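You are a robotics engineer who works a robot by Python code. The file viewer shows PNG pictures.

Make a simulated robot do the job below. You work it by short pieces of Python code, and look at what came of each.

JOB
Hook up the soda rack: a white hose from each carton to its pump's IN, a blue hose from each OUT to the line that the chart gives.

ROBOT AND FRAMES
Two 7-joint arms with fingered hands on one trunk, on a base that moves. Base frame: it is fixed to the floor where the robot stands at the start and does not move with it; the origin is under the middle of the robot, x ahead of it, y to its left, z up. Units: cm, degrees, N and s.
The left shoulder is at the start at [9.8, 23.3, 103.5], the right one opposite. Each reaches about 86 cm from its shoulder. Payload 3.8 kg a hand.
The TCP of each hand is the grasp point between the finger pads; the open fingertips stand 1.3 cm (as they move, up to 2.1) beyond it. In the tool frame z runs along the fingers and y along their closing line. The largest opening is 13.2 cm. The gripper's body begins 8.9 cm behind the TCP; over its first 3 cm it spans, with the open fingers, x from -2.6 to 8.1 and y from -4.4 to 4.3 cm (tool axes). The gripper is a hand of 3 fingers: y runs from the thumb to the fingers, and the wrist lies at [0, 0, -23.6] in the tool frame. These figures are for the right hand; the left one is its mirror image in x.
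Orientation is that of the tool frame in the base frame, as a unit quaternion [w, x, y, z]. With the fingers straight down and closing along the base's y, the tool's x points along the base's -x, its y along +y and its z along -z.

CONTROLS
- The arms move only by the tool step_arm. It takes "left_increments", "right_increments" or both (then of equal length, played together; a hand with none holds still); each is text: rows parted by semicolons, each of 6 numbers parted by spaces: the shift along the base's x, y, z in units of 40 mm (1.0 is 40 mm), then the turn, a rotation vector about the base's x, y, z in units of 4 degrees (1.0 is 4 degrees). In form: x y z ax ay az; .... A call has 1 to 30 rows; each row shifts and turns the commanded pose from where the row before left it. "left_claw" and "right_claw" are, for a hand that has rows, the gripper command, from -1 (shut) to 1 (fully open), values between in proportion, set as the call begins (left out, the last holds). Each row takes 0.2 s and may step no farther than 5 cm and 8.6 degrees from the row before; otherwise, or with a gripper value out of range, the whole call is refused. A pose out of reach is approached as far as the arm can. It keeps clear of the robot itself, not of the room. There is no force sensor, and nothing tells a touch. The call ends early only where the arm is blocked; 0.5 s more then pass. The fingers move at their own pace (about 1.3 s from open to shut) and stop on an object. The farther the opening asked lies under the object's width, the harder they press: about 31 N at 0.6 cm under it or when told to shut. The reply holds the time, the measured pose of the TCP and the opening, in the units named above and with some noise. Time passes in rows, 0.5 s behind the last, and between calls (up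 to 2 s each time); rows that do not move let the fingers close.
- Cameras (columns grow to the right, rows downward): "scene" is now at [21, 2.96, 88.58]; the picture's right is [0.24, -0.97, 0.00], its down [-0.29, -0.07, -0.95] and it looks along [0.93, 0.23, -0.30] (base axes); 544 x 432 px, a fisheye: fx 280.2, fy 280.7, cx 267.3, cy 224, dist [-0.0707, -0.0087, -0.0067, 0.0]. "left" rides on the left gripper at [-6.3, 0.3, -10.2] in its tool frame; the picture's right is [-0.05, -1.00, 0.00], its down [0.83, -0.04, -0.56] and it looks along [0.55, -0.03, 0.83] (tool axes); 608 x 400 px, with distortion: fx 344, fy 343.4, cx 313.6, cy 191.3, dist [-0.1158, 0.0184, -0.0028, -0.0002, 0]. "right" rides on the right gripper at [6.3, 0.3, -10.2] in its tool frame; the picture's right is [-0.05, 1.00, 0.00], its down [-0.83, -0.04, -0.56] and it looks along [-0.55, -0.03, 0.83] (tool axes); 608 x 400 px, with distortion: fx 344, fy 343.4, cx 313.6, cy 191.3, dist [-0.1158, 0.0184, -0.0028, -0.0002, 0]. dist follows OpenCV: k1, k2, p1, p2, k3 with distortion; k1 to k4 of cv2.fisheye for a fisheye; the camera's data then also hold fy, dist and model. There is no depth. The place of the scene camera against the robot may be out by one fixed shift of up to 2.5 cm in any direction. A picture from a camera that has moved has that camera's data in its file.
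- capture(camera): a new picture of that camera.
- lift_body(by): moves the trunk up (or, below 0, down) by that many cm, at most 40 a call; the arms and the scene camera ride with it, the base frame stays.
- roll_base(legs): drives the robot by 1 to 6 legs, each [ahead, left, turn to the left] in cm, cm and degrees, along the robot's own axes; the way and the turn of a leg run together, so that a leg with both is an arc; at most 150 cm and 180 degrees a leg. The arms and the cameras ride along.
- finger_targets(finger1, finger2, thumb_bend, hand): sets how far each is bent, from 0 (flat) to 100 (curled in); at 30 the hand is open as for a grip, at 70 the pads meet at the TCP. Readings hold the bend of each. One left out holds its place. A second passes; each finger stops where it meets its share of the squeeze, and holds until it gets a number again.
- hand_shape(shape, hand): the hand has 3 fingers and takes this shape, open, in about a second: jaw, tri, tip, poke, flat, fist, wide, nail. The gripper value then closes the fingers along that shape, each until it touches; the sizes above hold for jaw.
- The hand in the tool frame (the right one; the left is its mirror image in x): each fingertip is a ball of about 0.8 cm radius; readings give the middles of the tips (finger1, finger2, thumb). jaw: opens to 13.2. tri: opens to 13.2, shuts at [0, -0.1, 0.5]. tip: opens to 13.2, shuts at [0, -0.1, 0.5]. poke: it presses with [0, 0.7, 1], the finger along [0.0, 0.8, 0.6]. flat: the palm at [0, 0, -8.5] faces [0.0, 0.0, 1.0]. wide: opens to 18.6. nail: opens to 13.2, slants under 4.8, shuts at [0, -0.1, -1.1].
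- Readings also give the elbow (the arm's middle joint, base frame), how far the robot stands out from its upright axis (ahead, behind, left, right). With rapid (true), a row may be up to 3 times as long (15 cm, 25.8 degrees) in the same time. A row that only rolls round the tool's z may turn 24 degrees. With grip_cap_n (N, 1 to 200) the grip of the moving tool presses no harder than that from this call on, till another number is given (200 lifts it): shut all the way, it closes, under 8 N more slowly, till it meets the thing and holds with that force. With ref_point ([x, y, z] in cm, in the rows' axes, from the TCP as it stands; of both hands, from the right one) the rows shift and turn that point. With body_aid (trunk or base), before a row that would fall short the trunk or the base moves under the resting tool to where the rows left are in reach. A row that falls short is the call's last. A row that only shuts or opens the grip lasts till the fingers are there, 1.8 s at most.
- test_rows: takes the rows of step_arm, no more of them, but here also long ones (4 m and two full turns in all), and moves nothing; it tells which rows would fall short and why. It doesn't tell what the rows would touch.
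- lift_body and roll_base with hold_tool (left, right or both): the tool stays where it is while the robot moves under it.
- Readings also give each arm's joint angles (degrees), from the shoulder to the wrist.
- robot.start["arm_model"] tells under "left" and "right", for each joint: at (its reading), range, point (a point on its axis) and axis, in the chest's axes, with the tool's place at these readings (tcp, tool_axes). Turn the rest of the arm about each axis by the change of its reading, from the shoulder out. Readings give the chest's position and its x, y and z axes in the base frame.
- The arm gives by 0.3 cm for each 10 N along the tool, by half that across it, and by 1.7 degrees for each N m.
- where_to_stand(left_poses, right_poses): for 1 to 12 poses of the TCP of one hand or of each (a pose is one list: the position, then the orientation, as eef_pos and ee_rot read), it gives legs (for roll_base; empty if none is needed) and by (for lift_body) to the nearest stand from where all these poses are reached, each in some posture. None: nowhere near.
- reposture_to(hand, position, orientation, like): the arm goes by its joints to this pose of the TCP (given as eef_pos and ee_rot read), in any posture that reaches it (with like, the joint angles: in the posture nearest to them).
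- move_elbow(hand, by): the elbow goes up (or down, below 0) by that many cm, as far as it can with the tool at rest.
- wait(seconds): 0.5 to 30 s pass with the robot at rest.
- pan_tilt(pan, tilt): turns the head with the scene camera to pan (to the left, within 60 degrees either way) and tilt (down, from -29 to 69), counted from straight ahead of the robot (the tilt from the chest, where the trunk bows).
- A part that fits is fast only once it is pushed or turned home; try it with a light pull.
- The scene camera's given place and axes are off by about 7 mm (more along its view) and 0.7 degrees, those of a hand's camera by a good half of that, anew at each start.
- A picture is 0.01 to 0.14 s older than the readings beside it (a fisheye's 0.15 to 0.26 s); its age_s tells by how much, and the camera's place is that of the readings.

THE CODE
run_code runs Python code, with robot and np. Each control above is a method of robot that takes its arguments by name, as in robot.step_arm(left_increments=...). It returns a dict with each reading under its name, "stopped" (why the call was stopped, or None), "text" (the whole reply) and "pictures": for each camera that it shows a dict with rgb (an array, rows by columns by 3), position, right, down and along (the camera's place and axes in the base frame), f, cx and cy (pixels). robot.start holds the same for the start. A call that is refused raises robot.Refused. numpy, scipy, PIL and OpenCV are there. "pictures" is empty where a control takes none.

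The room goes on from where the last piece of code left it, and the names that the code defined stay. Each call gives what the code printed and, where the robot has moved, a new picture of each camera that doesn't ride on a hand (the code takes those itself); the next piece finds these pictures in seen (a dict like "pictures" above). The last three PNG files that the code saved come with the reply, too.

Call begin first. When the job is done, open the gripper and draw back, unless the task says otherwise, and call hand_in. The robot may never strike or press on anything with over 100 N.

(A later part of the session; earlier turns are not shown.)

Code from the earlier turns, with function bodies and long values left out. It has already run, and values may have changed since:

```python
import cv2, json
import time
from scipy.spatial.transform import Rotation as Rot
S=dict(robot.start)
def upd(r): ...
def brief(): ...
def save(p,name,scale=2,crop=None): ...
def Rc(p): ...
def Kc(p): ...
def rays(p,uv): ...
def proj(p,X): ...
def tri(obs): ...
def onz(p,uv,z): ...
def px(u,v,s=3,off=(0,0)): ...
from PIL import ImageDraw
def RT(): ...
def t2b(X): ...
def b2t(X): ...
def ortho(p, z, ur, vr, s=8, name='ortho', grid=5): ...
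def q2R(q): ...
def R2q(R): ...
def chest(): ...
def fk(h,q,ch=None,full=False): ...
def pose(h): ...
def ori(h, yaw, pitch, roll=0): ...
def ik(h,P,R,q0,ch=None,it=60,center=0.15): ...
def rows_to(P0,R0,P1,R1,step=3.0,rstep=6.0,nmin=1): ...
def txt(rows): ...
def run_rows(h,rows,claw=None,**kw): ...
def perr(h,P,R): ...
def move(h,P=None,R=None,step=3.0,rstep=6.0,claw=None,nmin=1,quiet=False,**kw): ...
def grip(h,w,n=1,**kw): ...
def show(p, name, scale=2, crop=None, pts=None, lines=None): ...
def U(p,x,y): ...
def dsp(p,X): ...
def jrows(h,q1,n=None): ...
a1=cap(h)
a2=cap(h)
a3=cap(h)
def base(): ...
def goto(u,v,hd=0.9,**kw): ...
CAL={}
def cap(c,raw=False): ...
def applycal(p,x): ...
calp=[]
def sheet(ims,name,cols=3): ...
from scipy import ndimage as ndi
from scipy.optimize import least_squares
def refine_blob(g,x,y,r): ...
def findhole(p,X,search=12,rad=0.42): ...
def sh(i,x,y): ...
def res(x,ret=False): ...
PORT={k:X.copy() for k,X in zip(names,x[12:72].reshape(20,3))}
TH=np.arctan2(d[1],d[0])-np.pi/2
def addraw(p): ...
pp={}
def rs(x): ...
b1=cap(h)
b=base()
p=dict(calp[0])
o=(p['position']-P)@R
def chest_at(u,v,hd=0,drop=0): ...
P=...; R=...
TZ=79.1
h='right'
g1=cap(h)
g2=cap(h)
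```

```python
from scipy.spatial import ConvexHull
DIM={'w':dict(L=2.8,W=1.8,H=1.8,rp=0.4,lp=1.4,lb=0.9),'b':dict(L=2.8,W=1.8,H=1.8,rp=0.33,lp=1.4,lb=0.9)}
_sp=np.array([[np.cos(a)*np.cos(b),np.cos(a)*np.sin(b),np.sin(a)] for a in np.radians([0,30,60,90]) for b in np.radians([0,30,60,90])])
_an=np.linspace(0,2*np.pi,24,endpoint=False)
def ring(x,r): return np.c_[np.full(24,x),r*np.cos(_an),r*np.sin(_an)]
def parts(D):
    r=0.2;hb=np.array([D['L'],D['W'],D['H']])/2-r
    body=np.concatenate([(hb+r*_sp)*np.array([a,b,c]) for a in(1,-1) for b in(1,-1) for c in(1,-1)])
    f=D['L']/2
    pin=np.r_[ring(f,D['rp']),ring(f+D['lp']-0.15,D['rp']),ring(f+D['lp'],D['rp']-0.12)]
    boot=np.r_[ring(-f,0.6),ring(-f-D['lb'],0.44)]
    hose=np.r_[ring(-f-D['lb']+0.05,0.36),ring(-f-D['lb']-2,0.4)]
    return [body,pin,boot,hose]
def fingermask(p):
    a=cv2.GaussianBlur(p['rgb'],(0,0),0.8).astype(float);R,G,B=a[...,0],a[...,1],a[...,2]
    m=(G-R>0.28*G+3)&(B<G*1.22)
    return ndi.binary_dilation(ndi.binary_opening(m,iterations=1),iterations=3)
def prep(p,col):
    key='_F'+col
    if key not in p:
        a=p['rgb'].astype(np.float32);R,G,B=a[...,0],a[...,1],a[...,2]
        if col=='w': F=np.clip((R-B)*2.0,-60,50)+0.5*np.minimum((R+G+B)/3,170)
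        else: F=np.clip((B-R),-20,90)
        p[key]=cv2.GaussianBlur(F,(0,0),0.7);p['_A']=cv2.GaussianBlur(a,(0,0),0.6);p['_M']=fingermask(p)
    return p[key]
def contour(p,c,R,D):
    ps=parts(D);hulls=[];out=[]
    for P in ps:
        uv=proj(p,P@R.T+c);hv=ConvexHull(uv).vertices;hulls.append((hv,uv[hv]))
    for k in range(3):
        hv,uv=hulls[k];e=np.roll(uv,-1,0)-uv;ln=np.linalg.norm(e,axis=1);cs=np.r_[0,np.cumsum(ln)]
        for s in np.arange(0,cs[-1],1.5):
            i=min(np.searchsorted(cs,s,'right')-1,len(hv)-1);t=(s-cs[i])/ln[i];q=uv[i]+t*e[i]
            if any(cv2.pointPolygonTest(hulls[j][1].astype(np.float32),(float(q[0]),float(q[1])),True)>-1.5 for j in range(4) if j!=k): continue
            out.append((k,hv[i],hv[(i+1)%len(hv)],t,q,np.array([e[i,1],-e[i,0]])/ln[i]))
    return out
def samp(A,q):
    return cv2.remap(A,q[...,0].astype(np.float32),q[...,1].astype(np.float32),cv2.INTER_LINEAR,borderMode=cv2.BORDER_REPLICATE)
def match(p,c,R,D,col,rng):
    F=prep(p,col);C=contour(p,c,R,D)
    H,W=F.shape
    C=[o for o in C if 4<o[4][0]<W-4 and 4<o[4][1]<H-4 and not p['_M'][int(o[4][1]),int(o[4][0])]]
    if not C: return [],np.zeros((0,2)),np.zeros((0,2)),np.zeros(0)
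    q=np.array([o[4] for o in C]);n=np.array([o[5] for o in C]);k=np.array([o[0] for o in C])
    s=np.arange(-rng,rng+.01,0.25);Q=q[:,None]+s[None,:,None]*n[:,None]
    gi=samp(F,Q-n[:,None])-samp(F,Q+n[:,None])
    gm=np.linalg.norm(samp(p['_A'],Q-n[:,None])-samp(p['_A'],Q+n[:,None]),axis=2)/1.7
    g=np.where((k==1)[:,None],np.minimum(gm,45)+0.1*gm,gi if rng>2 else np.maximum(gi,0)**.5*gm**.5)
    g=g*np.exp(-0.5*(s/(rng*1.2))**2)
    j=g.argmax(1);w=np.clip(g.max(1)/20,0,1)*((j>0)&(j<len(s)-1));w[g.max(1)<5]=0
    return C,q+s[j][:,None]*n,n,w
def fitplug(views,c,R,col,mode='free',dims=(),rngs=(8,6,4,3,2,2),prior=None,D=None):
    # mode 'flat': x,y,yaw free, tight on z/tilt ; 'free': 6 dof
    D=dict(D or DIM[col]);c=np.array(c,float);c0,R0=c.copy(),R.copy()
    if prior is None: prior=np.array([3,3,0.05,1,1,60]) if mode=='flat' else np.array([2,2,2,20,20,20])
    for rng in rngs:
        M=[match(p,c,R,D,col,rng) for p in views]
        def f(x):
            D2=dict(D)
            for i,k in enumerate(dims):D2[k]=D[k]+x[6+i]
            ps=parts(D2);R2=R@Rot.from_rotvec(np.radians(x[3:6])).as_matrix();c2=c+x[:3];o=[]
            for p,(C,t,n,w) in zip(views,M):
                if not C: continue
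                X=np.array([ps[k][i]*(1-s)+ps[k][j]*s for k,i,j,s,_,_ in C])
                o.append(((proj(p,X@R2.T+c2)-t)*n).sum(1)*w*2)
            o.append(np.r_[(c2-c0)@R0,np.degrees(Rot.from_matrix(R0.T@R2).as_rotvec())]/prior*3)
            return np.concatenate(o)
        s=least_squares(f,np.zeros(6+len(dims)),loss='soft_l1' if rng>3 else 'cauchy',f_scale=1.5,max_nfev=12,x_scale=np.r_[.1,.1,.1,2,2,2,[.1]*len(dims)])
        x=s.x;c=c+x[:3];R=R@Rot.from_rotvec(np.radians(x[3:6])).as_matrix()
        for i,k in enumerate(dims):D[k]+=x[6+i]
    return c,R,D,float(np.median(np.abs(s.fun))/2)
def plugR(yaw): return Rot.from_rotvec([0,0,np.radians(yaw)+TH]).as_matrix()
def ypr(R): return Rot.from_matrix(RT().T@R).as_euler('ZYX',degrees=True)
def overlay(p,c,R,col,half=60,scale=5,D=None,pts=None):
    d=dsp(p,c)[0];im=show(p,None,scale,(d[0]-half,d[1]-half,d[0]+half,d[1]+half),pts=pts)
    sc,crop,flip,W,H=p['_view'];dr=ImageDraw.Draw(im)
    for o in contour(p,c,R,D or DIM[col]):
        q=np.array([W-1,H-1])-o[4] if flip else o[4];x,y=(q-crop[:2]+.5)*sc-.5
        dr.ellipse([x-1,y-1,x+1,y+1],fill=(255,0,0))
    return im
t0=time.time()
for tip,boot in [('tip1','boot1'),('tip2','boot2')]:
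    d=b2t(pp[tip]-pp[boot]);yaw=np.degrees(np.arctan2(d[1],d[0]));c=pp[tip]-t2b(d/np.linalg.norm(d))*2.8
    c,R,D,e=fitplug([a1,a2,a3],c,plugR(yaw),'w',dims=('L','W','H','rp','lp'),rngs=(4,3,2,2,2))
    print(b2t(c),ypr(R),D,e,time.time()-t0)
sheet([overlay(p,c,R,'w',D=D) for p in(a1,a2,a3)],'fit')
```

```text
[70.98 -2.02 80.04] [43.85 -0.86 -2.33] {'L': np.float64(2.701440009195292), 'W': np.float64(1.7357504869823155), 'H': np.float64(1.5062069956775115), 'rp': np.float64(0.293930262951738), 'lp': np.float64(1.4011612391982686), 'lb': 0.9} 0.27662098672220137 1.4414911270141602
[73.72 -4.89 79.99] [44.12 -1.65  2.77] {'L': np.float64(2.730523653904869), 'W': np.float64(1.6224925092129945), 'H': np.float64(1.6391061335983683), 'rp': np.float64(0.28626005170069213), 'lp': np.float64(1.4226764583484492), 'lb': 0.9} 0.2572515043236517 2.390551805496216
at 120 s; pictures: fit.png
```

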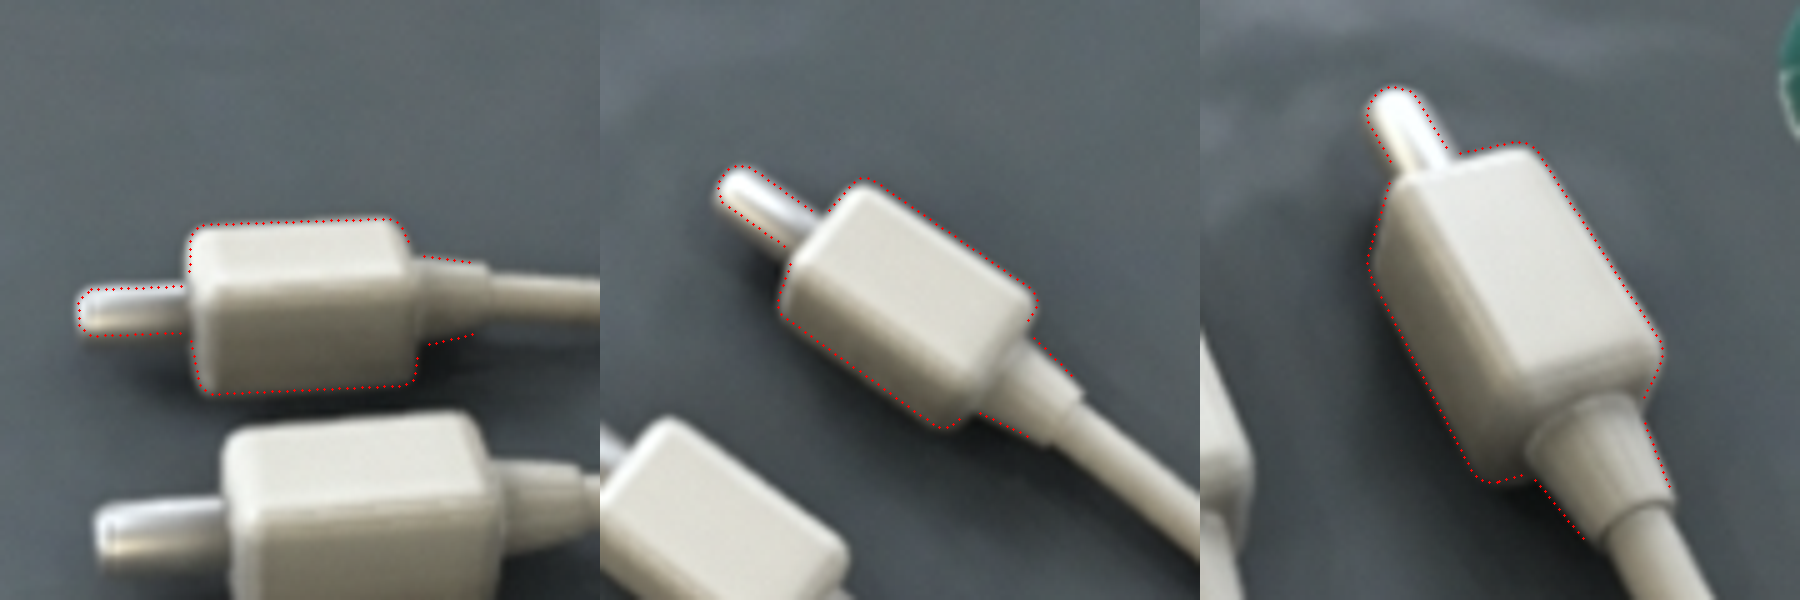

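```python
DIM['w'].update(L=2.75,W=1.68,H=1.68,rp=0.32);DIM['b'].update(L=2.75,W=1.68,H=1.68,rp=0.27)
PZ=80.0;PITCH=78;BACK=0.58
def claw_for(w): return float(np.clip((w-6.4)/6.6,-1,1))
def grasp_pose(h,c,yaw,up=0.0,pitch=None,back=None):
    R=ori(h,yaw,pitch or PITCH);G=np.array(c)-(BACK if back is None else back)*plugR(yaw)[:,0]+[0,0,0.28+up]
    return G-0.48*R[:,2],R
def chk(h,P,R):
    q,e,m=ik(h,P,R,S[h+'_joint angles'],center=0.05);return np.round(q),round(float(e),2),round(float(m))
def turnmove(h,P,yaw,pitch,yaw0,pitch0=None,step=3.0,rstep=6.0,claw=None):
    # goes through yaw values in the given sense (no shortest-way flip)
    P0,R0=pose(h);pitch0=pitch if pitch0 is None else pitch0
    n=int(max(1,np.ceil(abs(yaw-yaw0)/30)));rows=[];Pa,Ra=P0,R0
    for i in range(1,n+1):
        f=i/n;Pb=P0+(P-P0)*f;Rb=ori(h,yaw0+(yaw-yaw0)*f,pitch0+(pitch-pitch0)*f)
        rows+=rows_to(Pa,Ra,Pb,Rb,step,rstep);Pa,Ra=Pb,Rb
    r=run_rows(h,rows,claw);e,a=perr(h,P,Rb)
    print(h,'at',b2t(pose(h)[0]),'err',e,a,'q',S[h+'_joint angles']);return r
def findflat(views,c,yaw,col,spread=0.8):
    best=None
    for du,dv in ([(0,0),(1,0),(-1,0),(0,1),(0,-1)] if spread else [(0,0)]):
        c1,R1,_,e=fitplug(views,np.array(c)+t2b([du*spread,dv*spread,0]),plugR(yaw),col,'flat',rngs=(12,8,6,4,3))
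        sc=np.mean(np.concatenate([(lambda C,t,n,w: w*np.exp(-((np.array([o[4] for o in C])-t)*n).sum(1)**2/2) if C else np.zeros(1))(*match(p,c1,R1,DIM[col],col,3)) for p in views]))
        if best is None or sc>best[0]: best=(sc,c1,R1)
    c1,R1,_,e=fitplug(views,best[1],best[2],col,'flat',rngs=(3,2,2),prior=np.array([2,2,0.3,6,6,30]))
    print('plug',b2t(c1),ypr(R1),'score %.2f res %.2f'%(best[0],e))
    return c1,R1
h='left'
c=t2b([71.2,-41.5,PZ]);yaw=90
P,R=grasp_pose(h,c,yaw,5);print(chk(h,P,R))
turnmove(h,P+[0,0,6],yaw,PITCH,0,70,claw=claw_for(7))
v1=cap(h)
move(h,P,R)
v2=cap(h)
c,Rp=findflat([v1,v2],c,yaw,'w')
sheet([overlay(p,c,Rp,'w',80,4) for p in(v1,v2)],'fit',2)
```

```text
(array([100.,  12., -98.,  49.,  99., -81.,  55.]), 0.0, 34)
left at [ 71.03 -42.45  91.82] err [-0.17 -0.27  0.07] [-0.21  0.32  0.04] q [111.3, 13.7, -109.7, 51.3, 116.2, -78.7, 52.8]
left at [ 71.27 -42.16  85.82] err [0.07 0.02 0.07] [ 0.15 -0.35 -0.1 ] q [106.1, 10.7, -112.5, 48.2, 114.3, -73.8, 52.7] w 7.21
plug [ 70.99 -41.67  79.94] [95.91 -2.55  0.16] score 0.91 res 0.25
at 126 s; pictures: scene, fit.png
```

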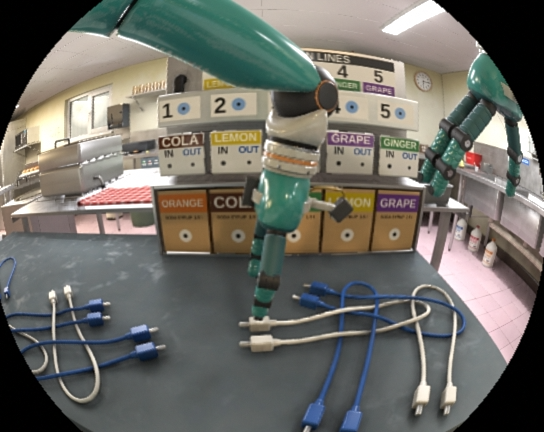

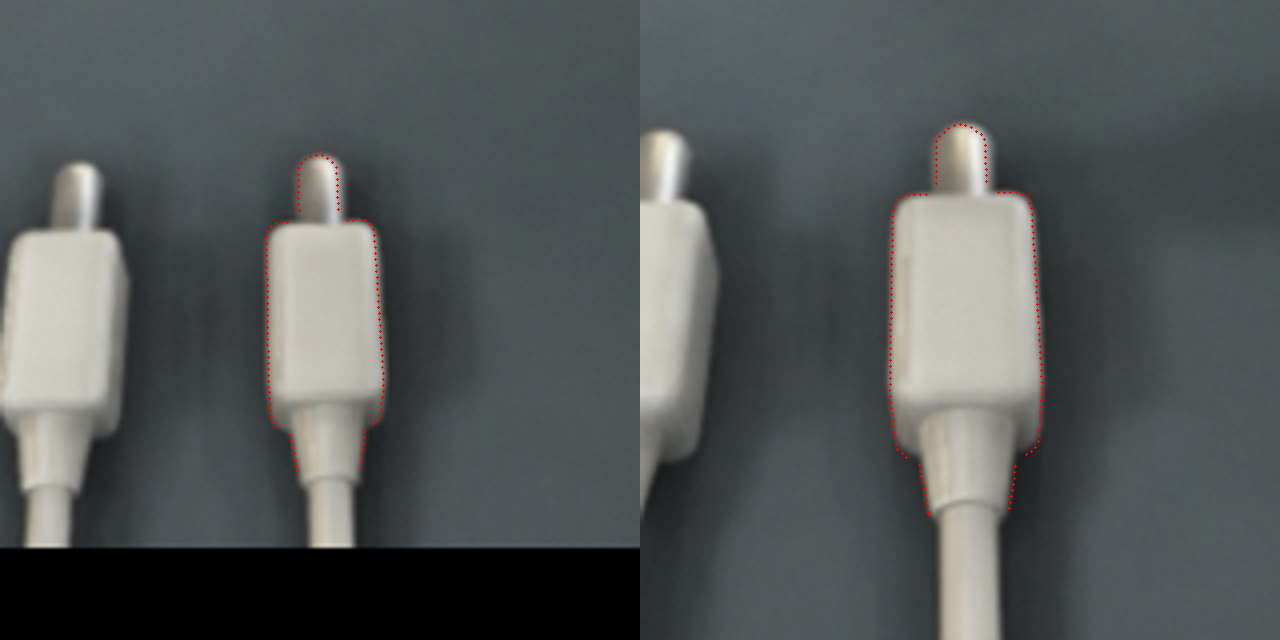

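```python
def fine(h,P,R,tol=0.07,n=3):
    for i in range(n):
        upd(robot.wait(seconds=0.5))
        e,a=perr(h,P,R)
        if np.linalg.norm(e)<tol and np.linalg.norm(a)<0.6: break
        move(h,P,R,quiet=True)
    e,a=perr(h,P,R);print('fine',e,a)
yaw=ypr(Rp)[0];c[2]=PZ
P,R=grasp_pose(h,c,yaw)
move(h,P+[0,0,2.2],R,claw=claw_for(2.7))
grip(h,claw_for(2.7))
fine(h,P+[0,0,2.2],R)
print(S[h+'_fingertips'])
v3=cap(h)
move(h,P,R,step=0.6)
fine(h,P,R)
print(S[h+'_fingertips'])
v4=cap(h)
sheet([overlay(p,c,Rp,'w',100,4) for p in(v3,v4)],'fit',2)
```

```text
left at [ 71.18 -42.06  82.87] err [ 0.13  0.29 -0.08] [-0.05  0.05  0.08] q [102.0, 7.3, -112.5, 41.7, 114.2, -74.2, 55.9] w 3.69
fine [-0.15  0.05 -0.11] [-0.13 -0.04 -0.03]
[[-1.21, 2.2, 0.6], [1.22, 2.11, 0.54], [0.0, -2.39, 0.39]]
left at [ 71.22 -42.24  80.95] err [0.16 0.11 0.2 ] [-0.15  0.11  0.09] q [99.5, 5.4, -112.4, 38.3, 113.0, -73.8, 54.9] w 2.89
fine [ 0.14 -0.01  0.04] [ 0.39 -0.1   0.04]
[[-1.11, 2.2, 0.44], [1.22, 2.11, 0.54], [0.0, -2.39, 0.39]]
at 134 s; pictures: scene, fit.png
```

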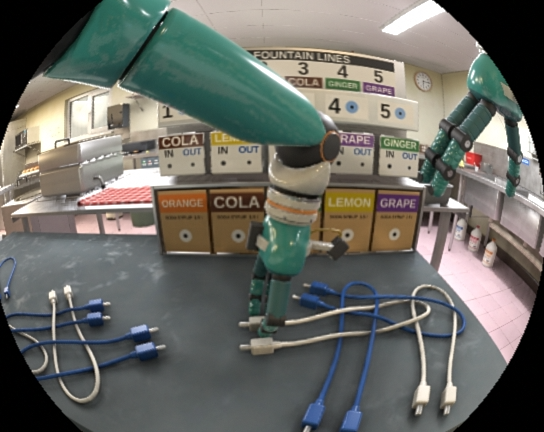

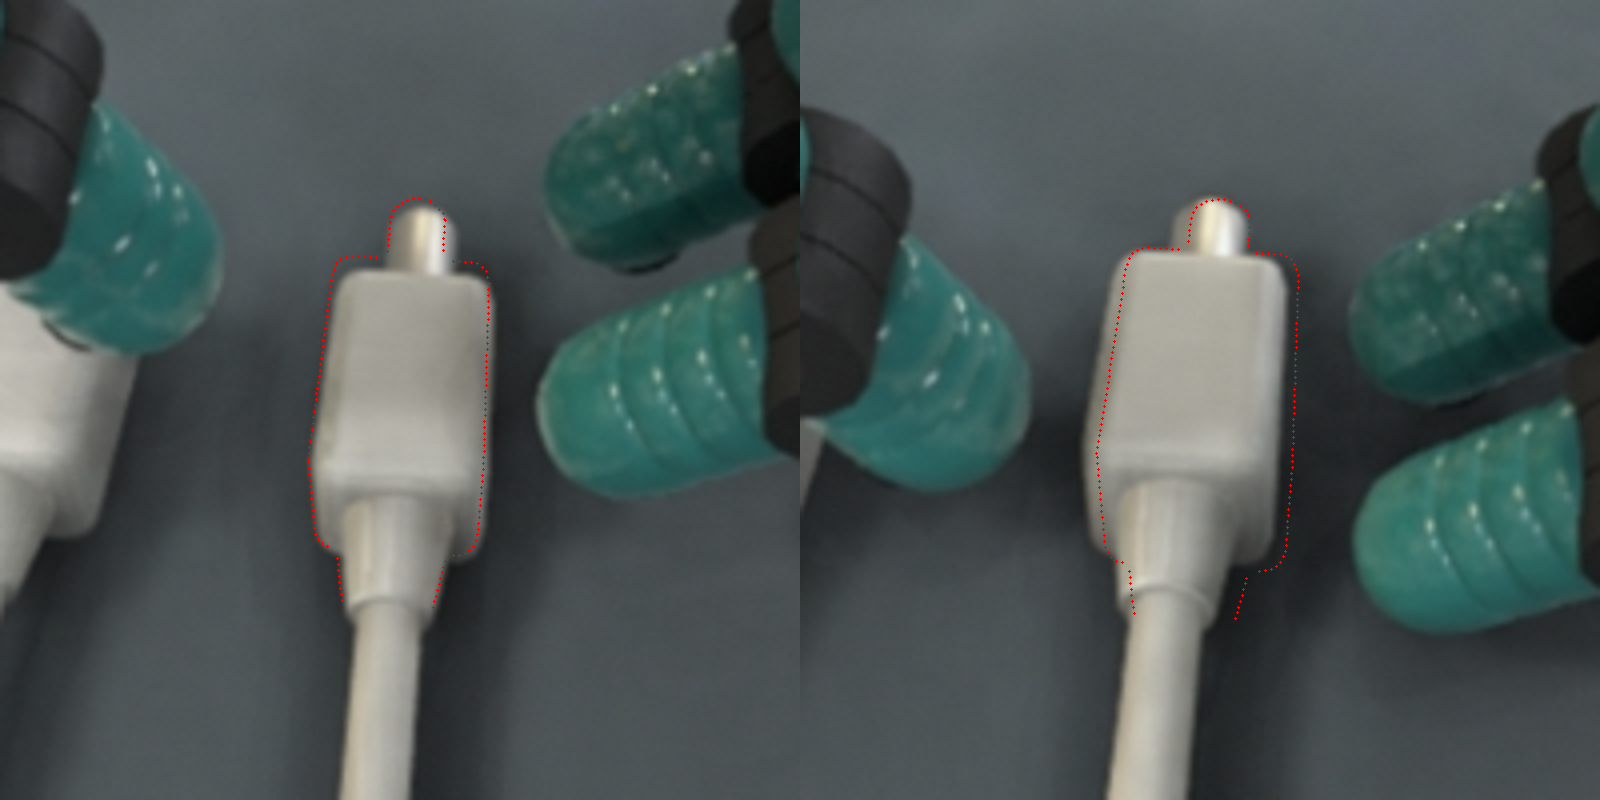

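```python
grip(h,-1);grip(h,-1,n=3)
print(S[h+'_fingertips'],S[h+'_gripper_width'],S[h+'_bend'])
v5=cap(h)
move(h,P+[0,0,3],R,step=0.8)
v6=cap(h)
print(S[h+'_fingertips'],S[h+'_gripper_width'],S[h+'_bend'])
c5,R5,_,e5=fitplug([v5],c,plugR(yaw),'w',prior=np.array([.5,.5,.3,8,8,8]))
c6,R6,_,e6=fitplug([v6],c+[0,0,3],plugR(yaw),'w',prior=np.array([.5,.5,.3,8,8,8]))
for cc,RR,p,e in((c5,R5,v5,e5),(c6,R6,v6,e6)):
    print((cc-p['tool'][0])@p['tool'][1],ypr(RR),e)
sheet([overlay(v5,c5,R5,'w',100,4),overlay(v6,c6,R6,'w',100,4)],'fit',2)
```

```text
[[-1.19, 1.05, 0.38], [1.16, 1.37, 0.59], [0.0, -1.31, 0.18]] 1.27 [69.0, 67.0, 66.0]
left at [ 70.89 -42.45  83.64] err [-0.17 -0.11 -0.11] [-0.19  0.29 -0.05] q [103.5, 7.6, -113.3, 42.6, 116.0, -74.5, 55.8] w 1.27
[[-1.19, 1.05, 0.38], [1.16, 1.37, 0.59], [0.0, -1.31, 0.18]] 1.27 [69.0, 67.0, 66.0]
[ 0.53 -0.26  0.58] [101.97  10.35  -0.32] 0.2865360243190542
[ 0.63 -0.09  0.71] [102.32   8.82   0.92] 0.24096296871513945
at 138 s; pictures: scene, fit.png
```

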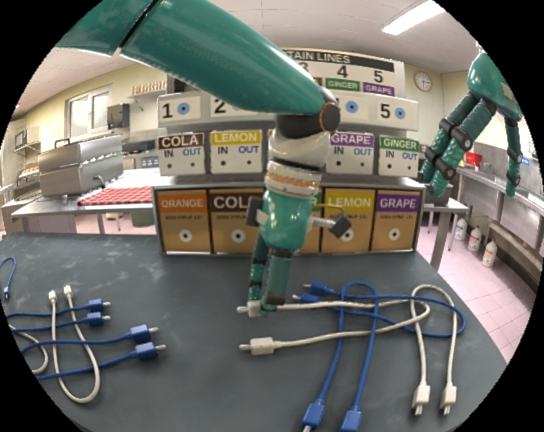

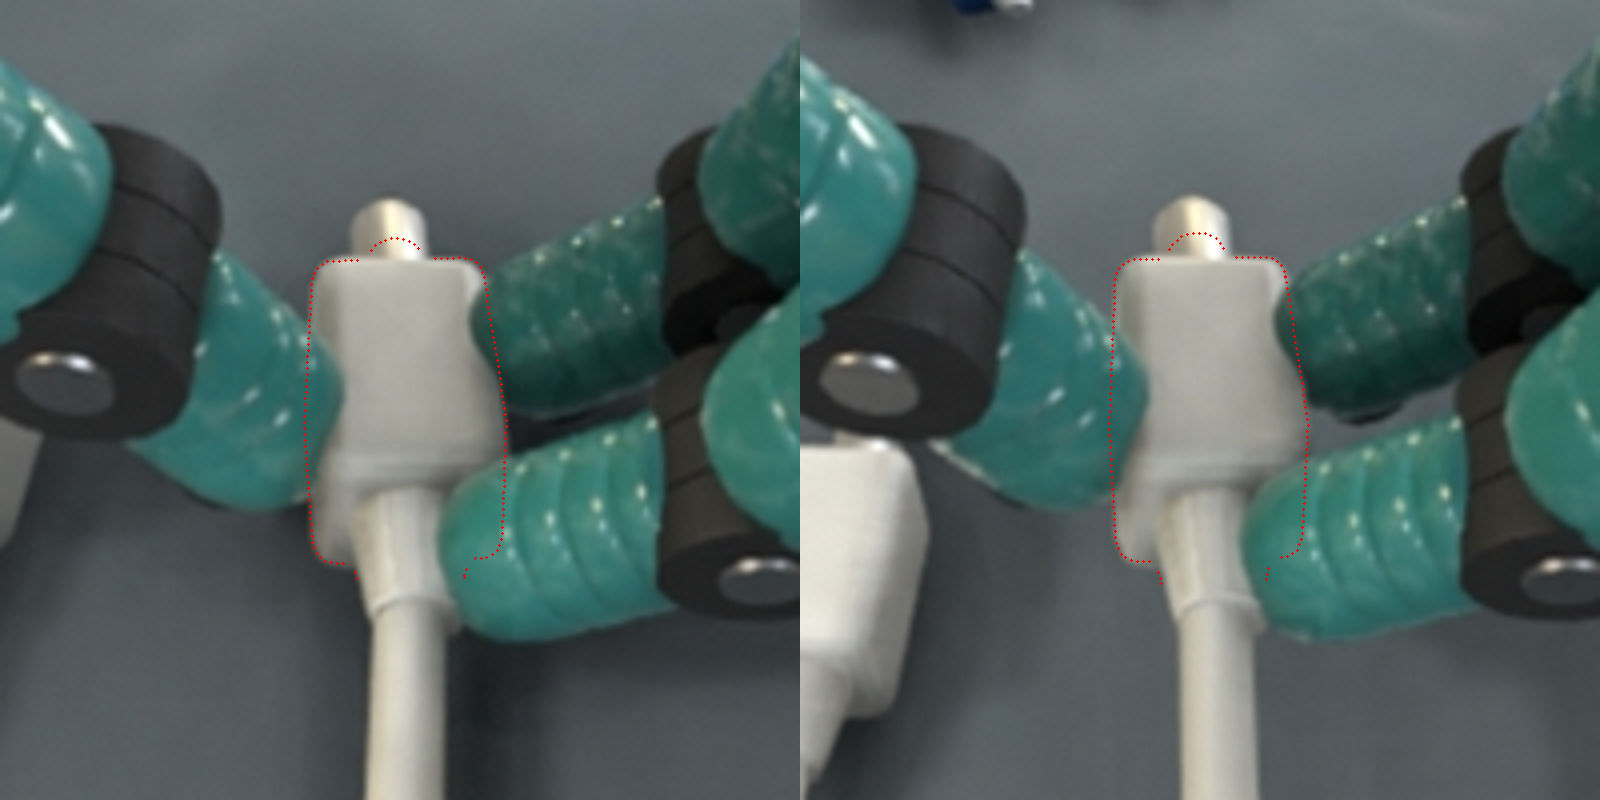

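```python
upd(robot.pan_tilt(pan=-5,tilt=30))
snaps=[]
for X in [(73,-34,87),(75,-26,90),(77,-18,93)]:
    move(h,t2b(X),R,step=1.5)
    snaps.append(cap('scene'))
sheet([show(p,None,2,(60,100,544,400)) for p in snaps],'sheet',2)
```

```text
left at [ 73.09 -34.06  87.06] err [ 0.09 -0.06  0.06] [ 0.23 -0.12 -0.11] q [106.8, 21.7, -114.9, 55.5, 115.1, -72.2, 53.5] w 1.31
left at [ 75.05 -26.04  90.  ] err [ 0.05 -0.04  0.  ] [0.06 0.37 0.45] q [107.2, 31.6, -114.9, 57.8, 114.5, -73.7, 46.2] w 1.31
left at [ 77.07 -17.94  93.13] err [0.07 0.06 0.13] [-0.26 -0.19 -0.35] q [107.4, 39.9, -115.2, 56.3, 114.5, -75.0, 36.3] w 1.31
at 147 s; pictures: scene, sheet.png
```

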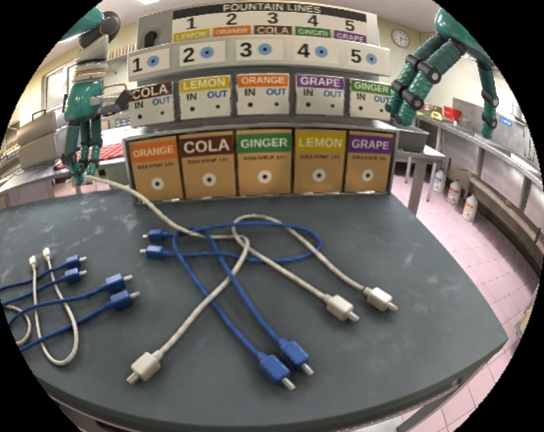

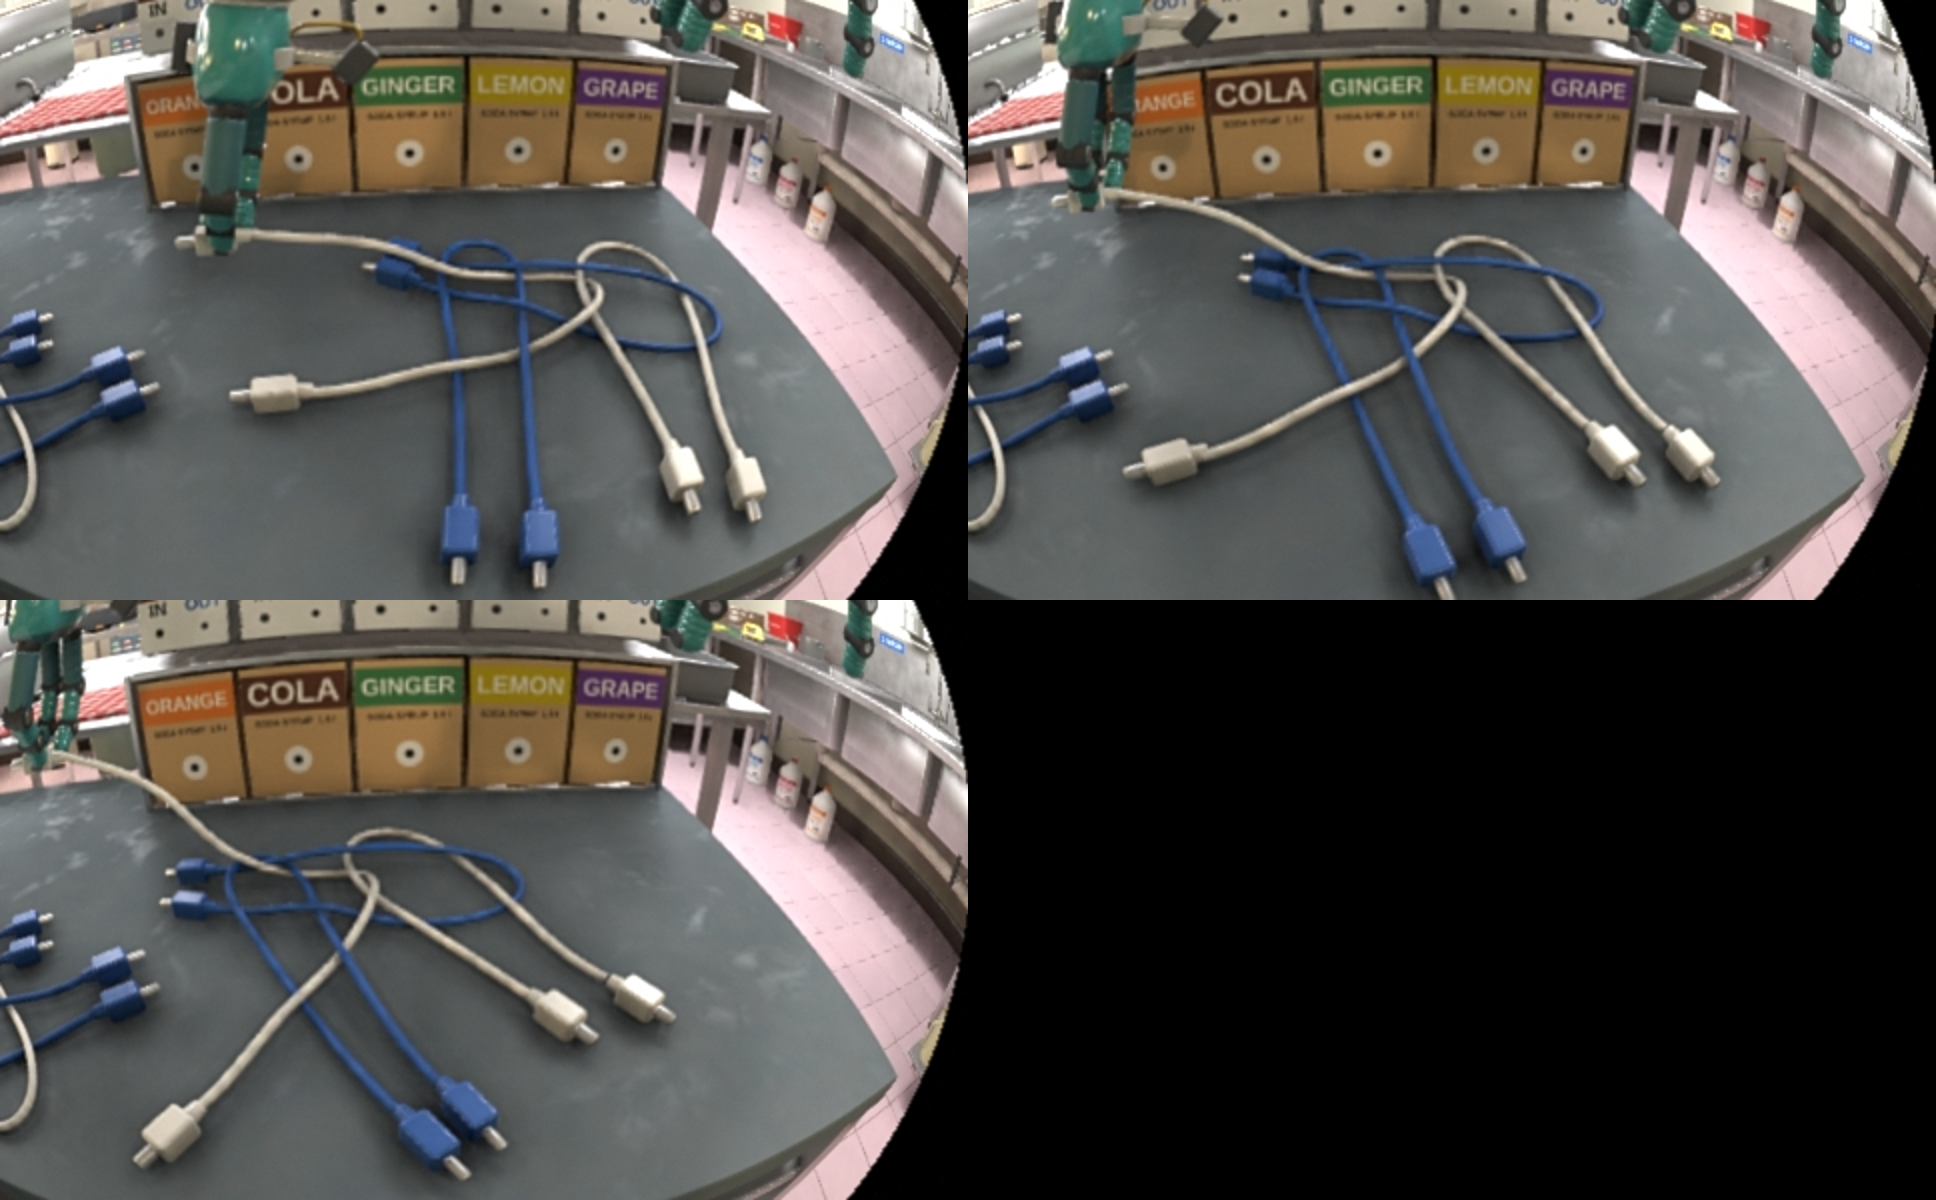

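```python
h='right'
move(h,t2b([66,-56,94]),ori(h,0,88))
g1=cap(h);show(g1,'g1')
ortho(g1,TZ+0.6,(48,94),(-74,-24),20,'ortho');
```

```text
right at [ 65.96 -55.8   94.08] err [-0.04  0.2   0.08] [-0.32 -0.03  0.13] q [79.4, 47.1, -59.2, 95.4, 80.8, -95.9, -27.5] w 13.07
at 148 s; pictures: scene, g1.png, ortho.png
```

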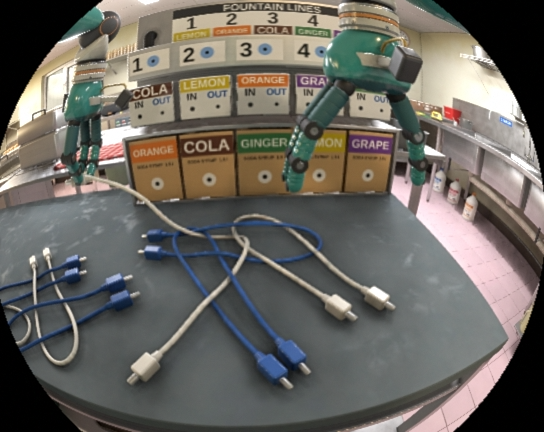

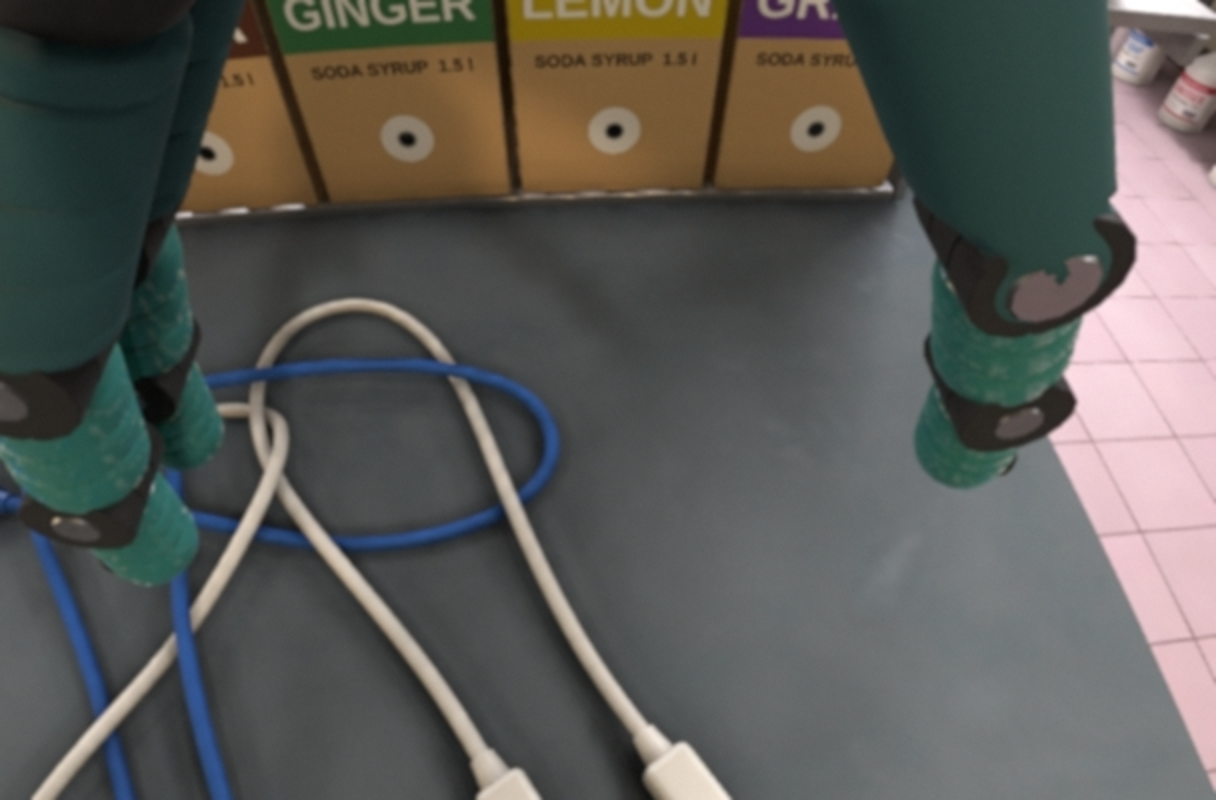

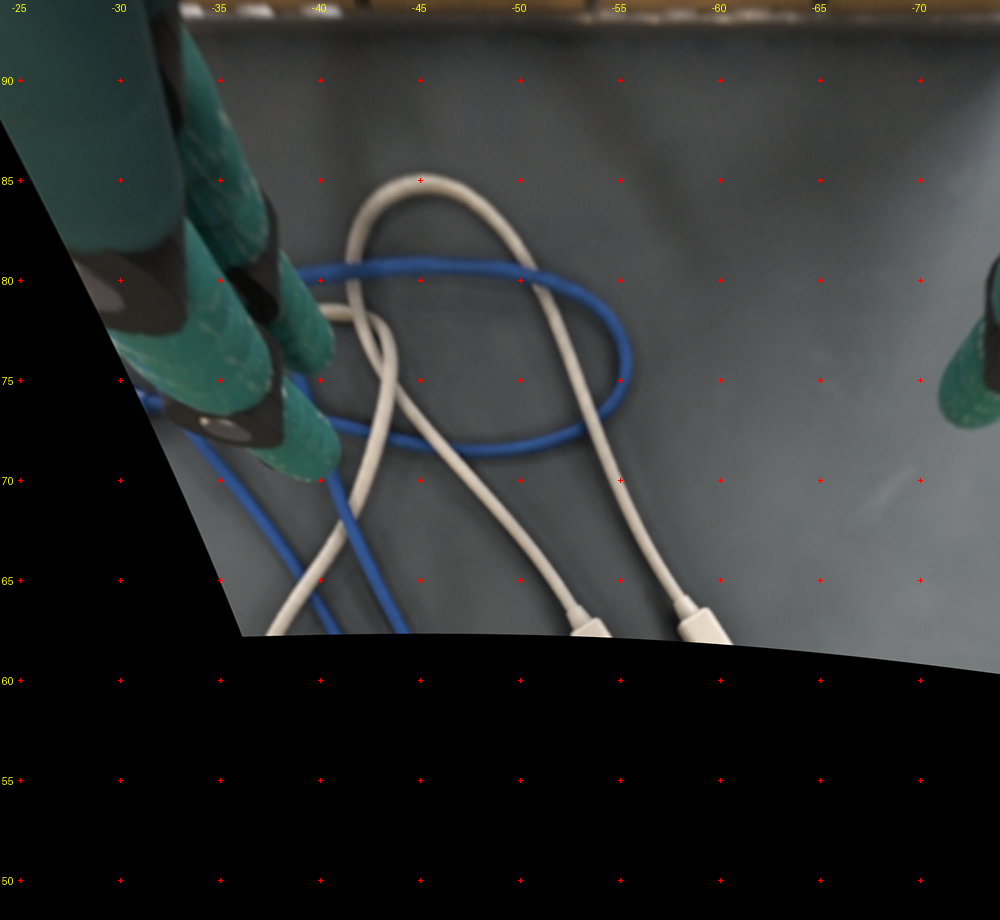

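```python
h='right'
R=ori(h,8,88);P=t2b([76,-53.9,80.55]);print(chk(h,P,R))
move(h,P+[0,0,3],R,claw=claw_for(6));grip(h,claw_for(6))
move(h,P,R,step=0.8)
grip(h,-1,grip_cap_n=15);grip(h,-1,n=3)
print(S[h+'_fingertips'],S[h+'_gripper_width'])
show(cap(h),'g1',1.5)
snaps=[];RL=pose('left')[1]
for X in [(77,-12,94),(77,-6,95),(77,0,96)]:
    move('left',t2b(X),RL,step=1.2)
    snaps.append(cap('scene'))
sheet([show(p,None,2,(0,100,450,400)) for p in snaps],'sheet',2)
```

```text
(array([ 79.,  28., -69.,  53.,  76., -79., -57.]), 0.0, 36)
right at [ 76.28 -53.94  83.45] err [ 0.28 -0.04 -0.1 ] [ 0.06  0.25 -0.16] q [79.4, 28.6, -64.2, 55.1, 74.2, -83.3, -56.8] w 6.55
right at [ 75.78 -54.05  80.56] err [-0.22 -0.15  0.01] [ 0.16 -0.2   0.09] q [77.1, 27.5, -64.9, 54.3, 72.4, -80.4, -57.3] w 6.22
[[1.19, 0.7, 0.55], [-1.23, 0.9, 0.59], [0.02, -1.03, 0.6]] 0.0
left at [ 77.04 -11.9   93.93] err [ 0.04  0.1  -0.07] [0. 0. 0.] q [107.5, 46.3, -116.5, 57.4, 114.3, -74.5, 30.7] w 1.31
left at [76.71 -6.07 94.89] err [-0.29 -0.07 -0.11] [0. 0. 0.] q [106.0, 51.6, -115.3, 55.5, 112.9, -75.6, 24.3] w 1.31
left at [77.17 -0.1  96.09] err [ 0.17 -0.1   0.09] [0. 0. 0.] q [103.8, 53.8, -115.3, 47.0, 114.1, -77.2, 14.1] w 1.31
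at 160 s; pictures: scene, g1.png, sheet.png
```

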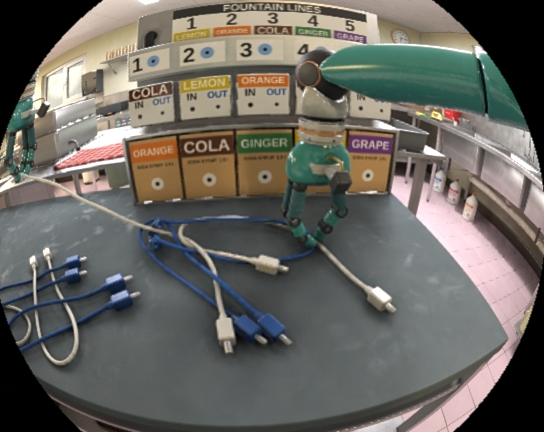

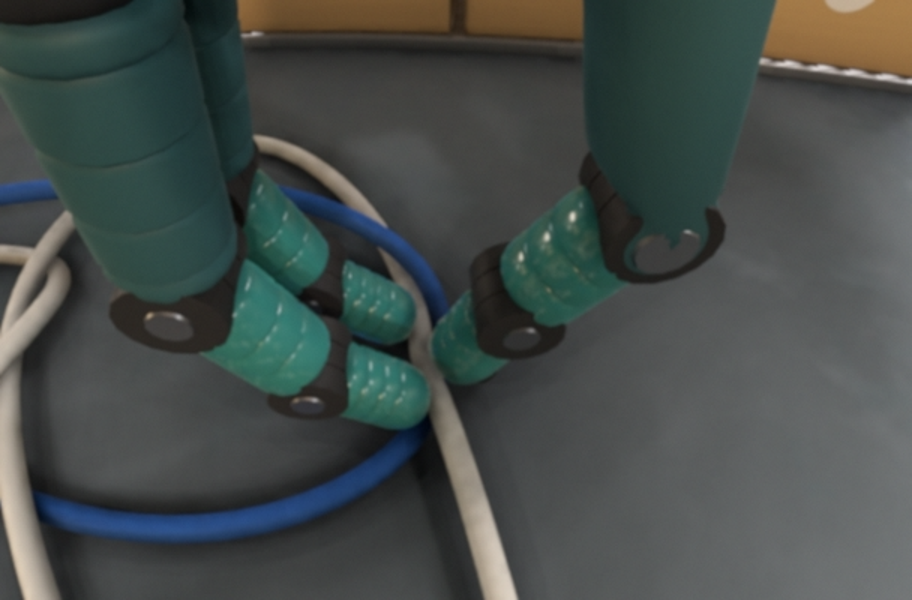

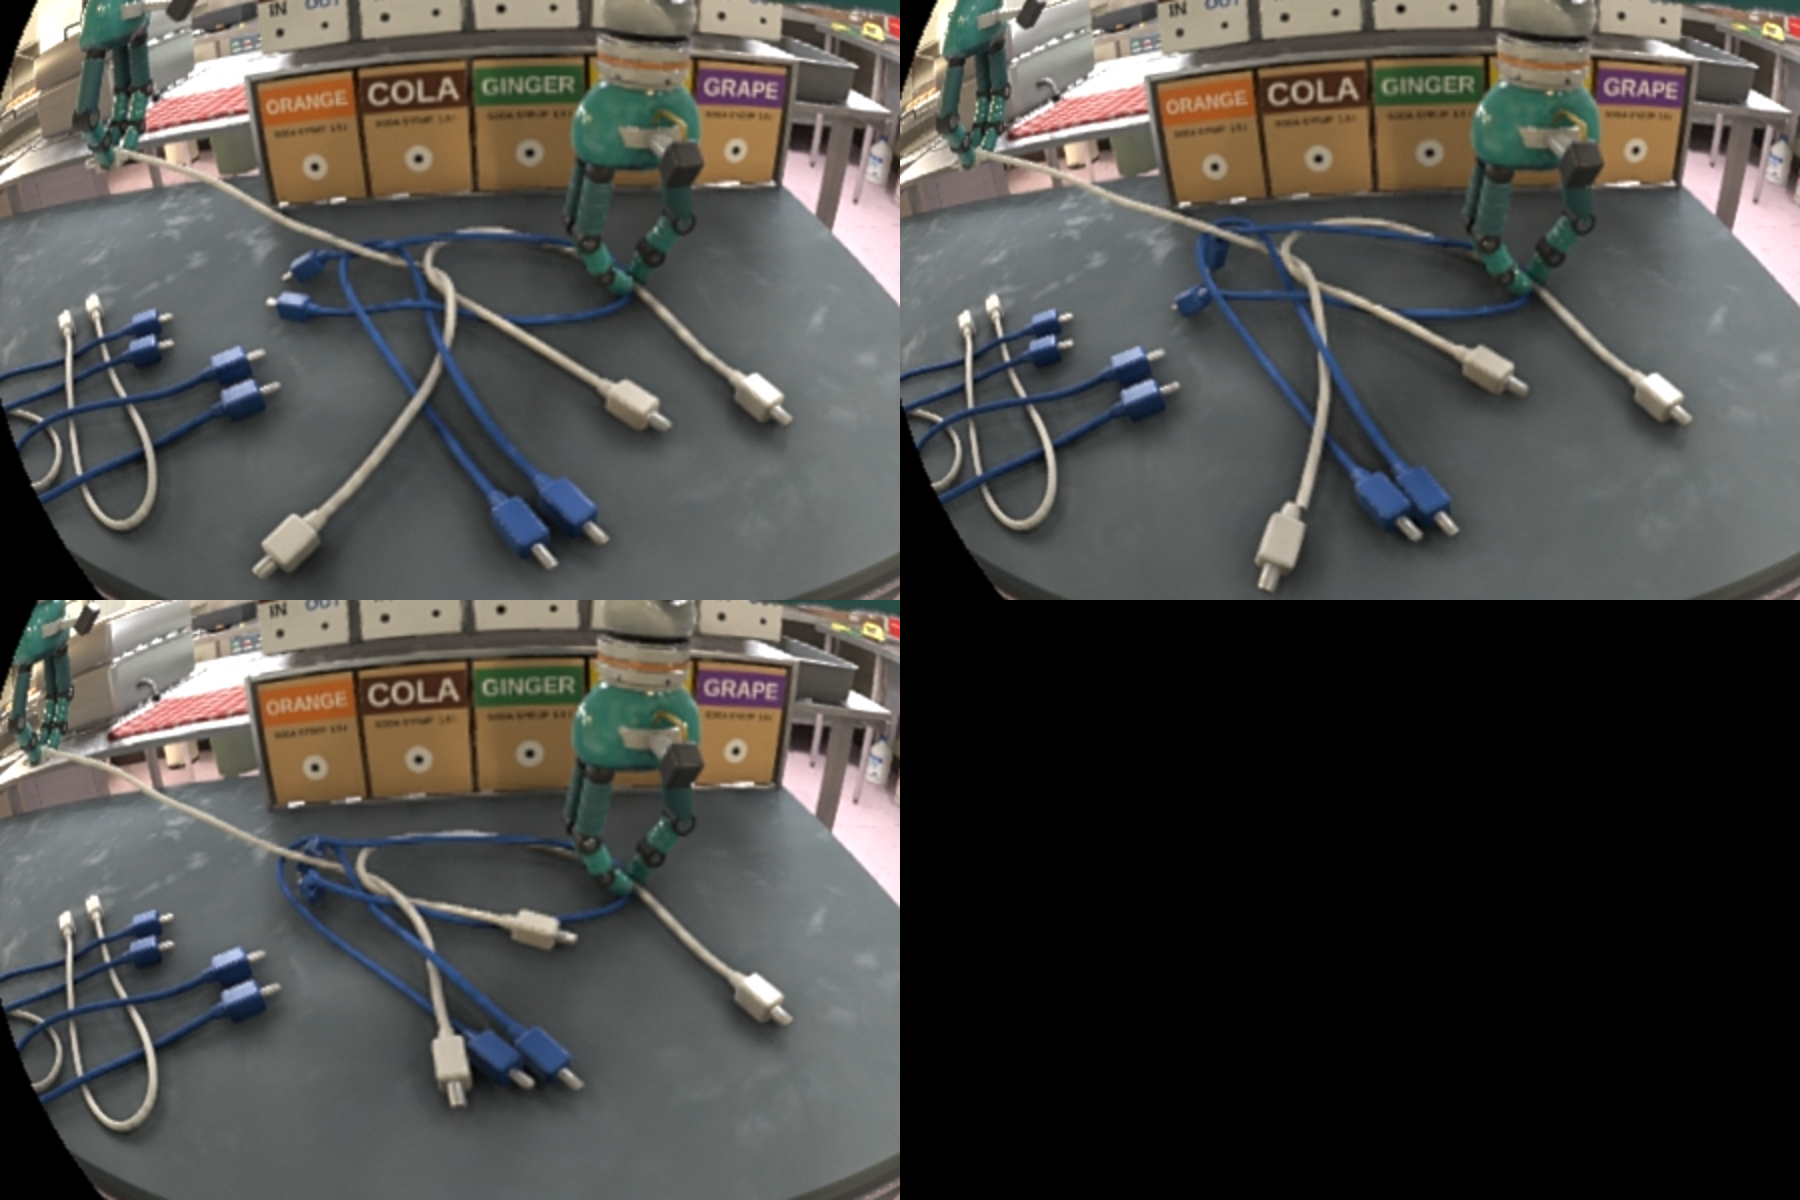

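```python
snaps=[];RR=pose('right')[1]
for X in [(76,-59,81.5),(76,-64,82),(76,-69,82)]:
    move('right',t2b(X),RR,step=1.2)
    snaps.append(cap('scene'))
move('left',t2b((75,5,96)),RL,step=1.2)
snaps.append(cap('scene'))
sheet([show(p,None,2,(0,100,470,400)) for p in snaps],'sheet',2)
```

```text
right at [ 75.96 -58.89  81.55] err [-0.04  0.11  0.05] [-0.   -0.    0.11] q [75.7, 34.4, -65.1, 58.4, 74.7, -80.2, -60.1] w 0.0
right at [ 76.2  -64.21  81.82] err [ 0.2  -0.21 -0.18] [ 0.14 -0.09  0.11] q [73.6, 40.4, -63.4, 60.9, 75.6, -80.4, -64.1] w 0.0
right at [ 75.74 -69.02  82.11] err [-0.26 -0.02  0.11] [ 0.15 -0.08 -0.47] q [71.6, 45.1, -61.9, 61.5, 76.6, -80.2, -68.1] w 0.0
left at [75.11  4.97 96.1 ] err [ 0.11 -0.03  0.1 ] [ 0.08 -0.04 -0.26] q [104.4, 60.6, -117.5, 51.4, 114.1, -74.9, 10.9] w 1.3
at 167 s; pictures: scene, sheet.png
```

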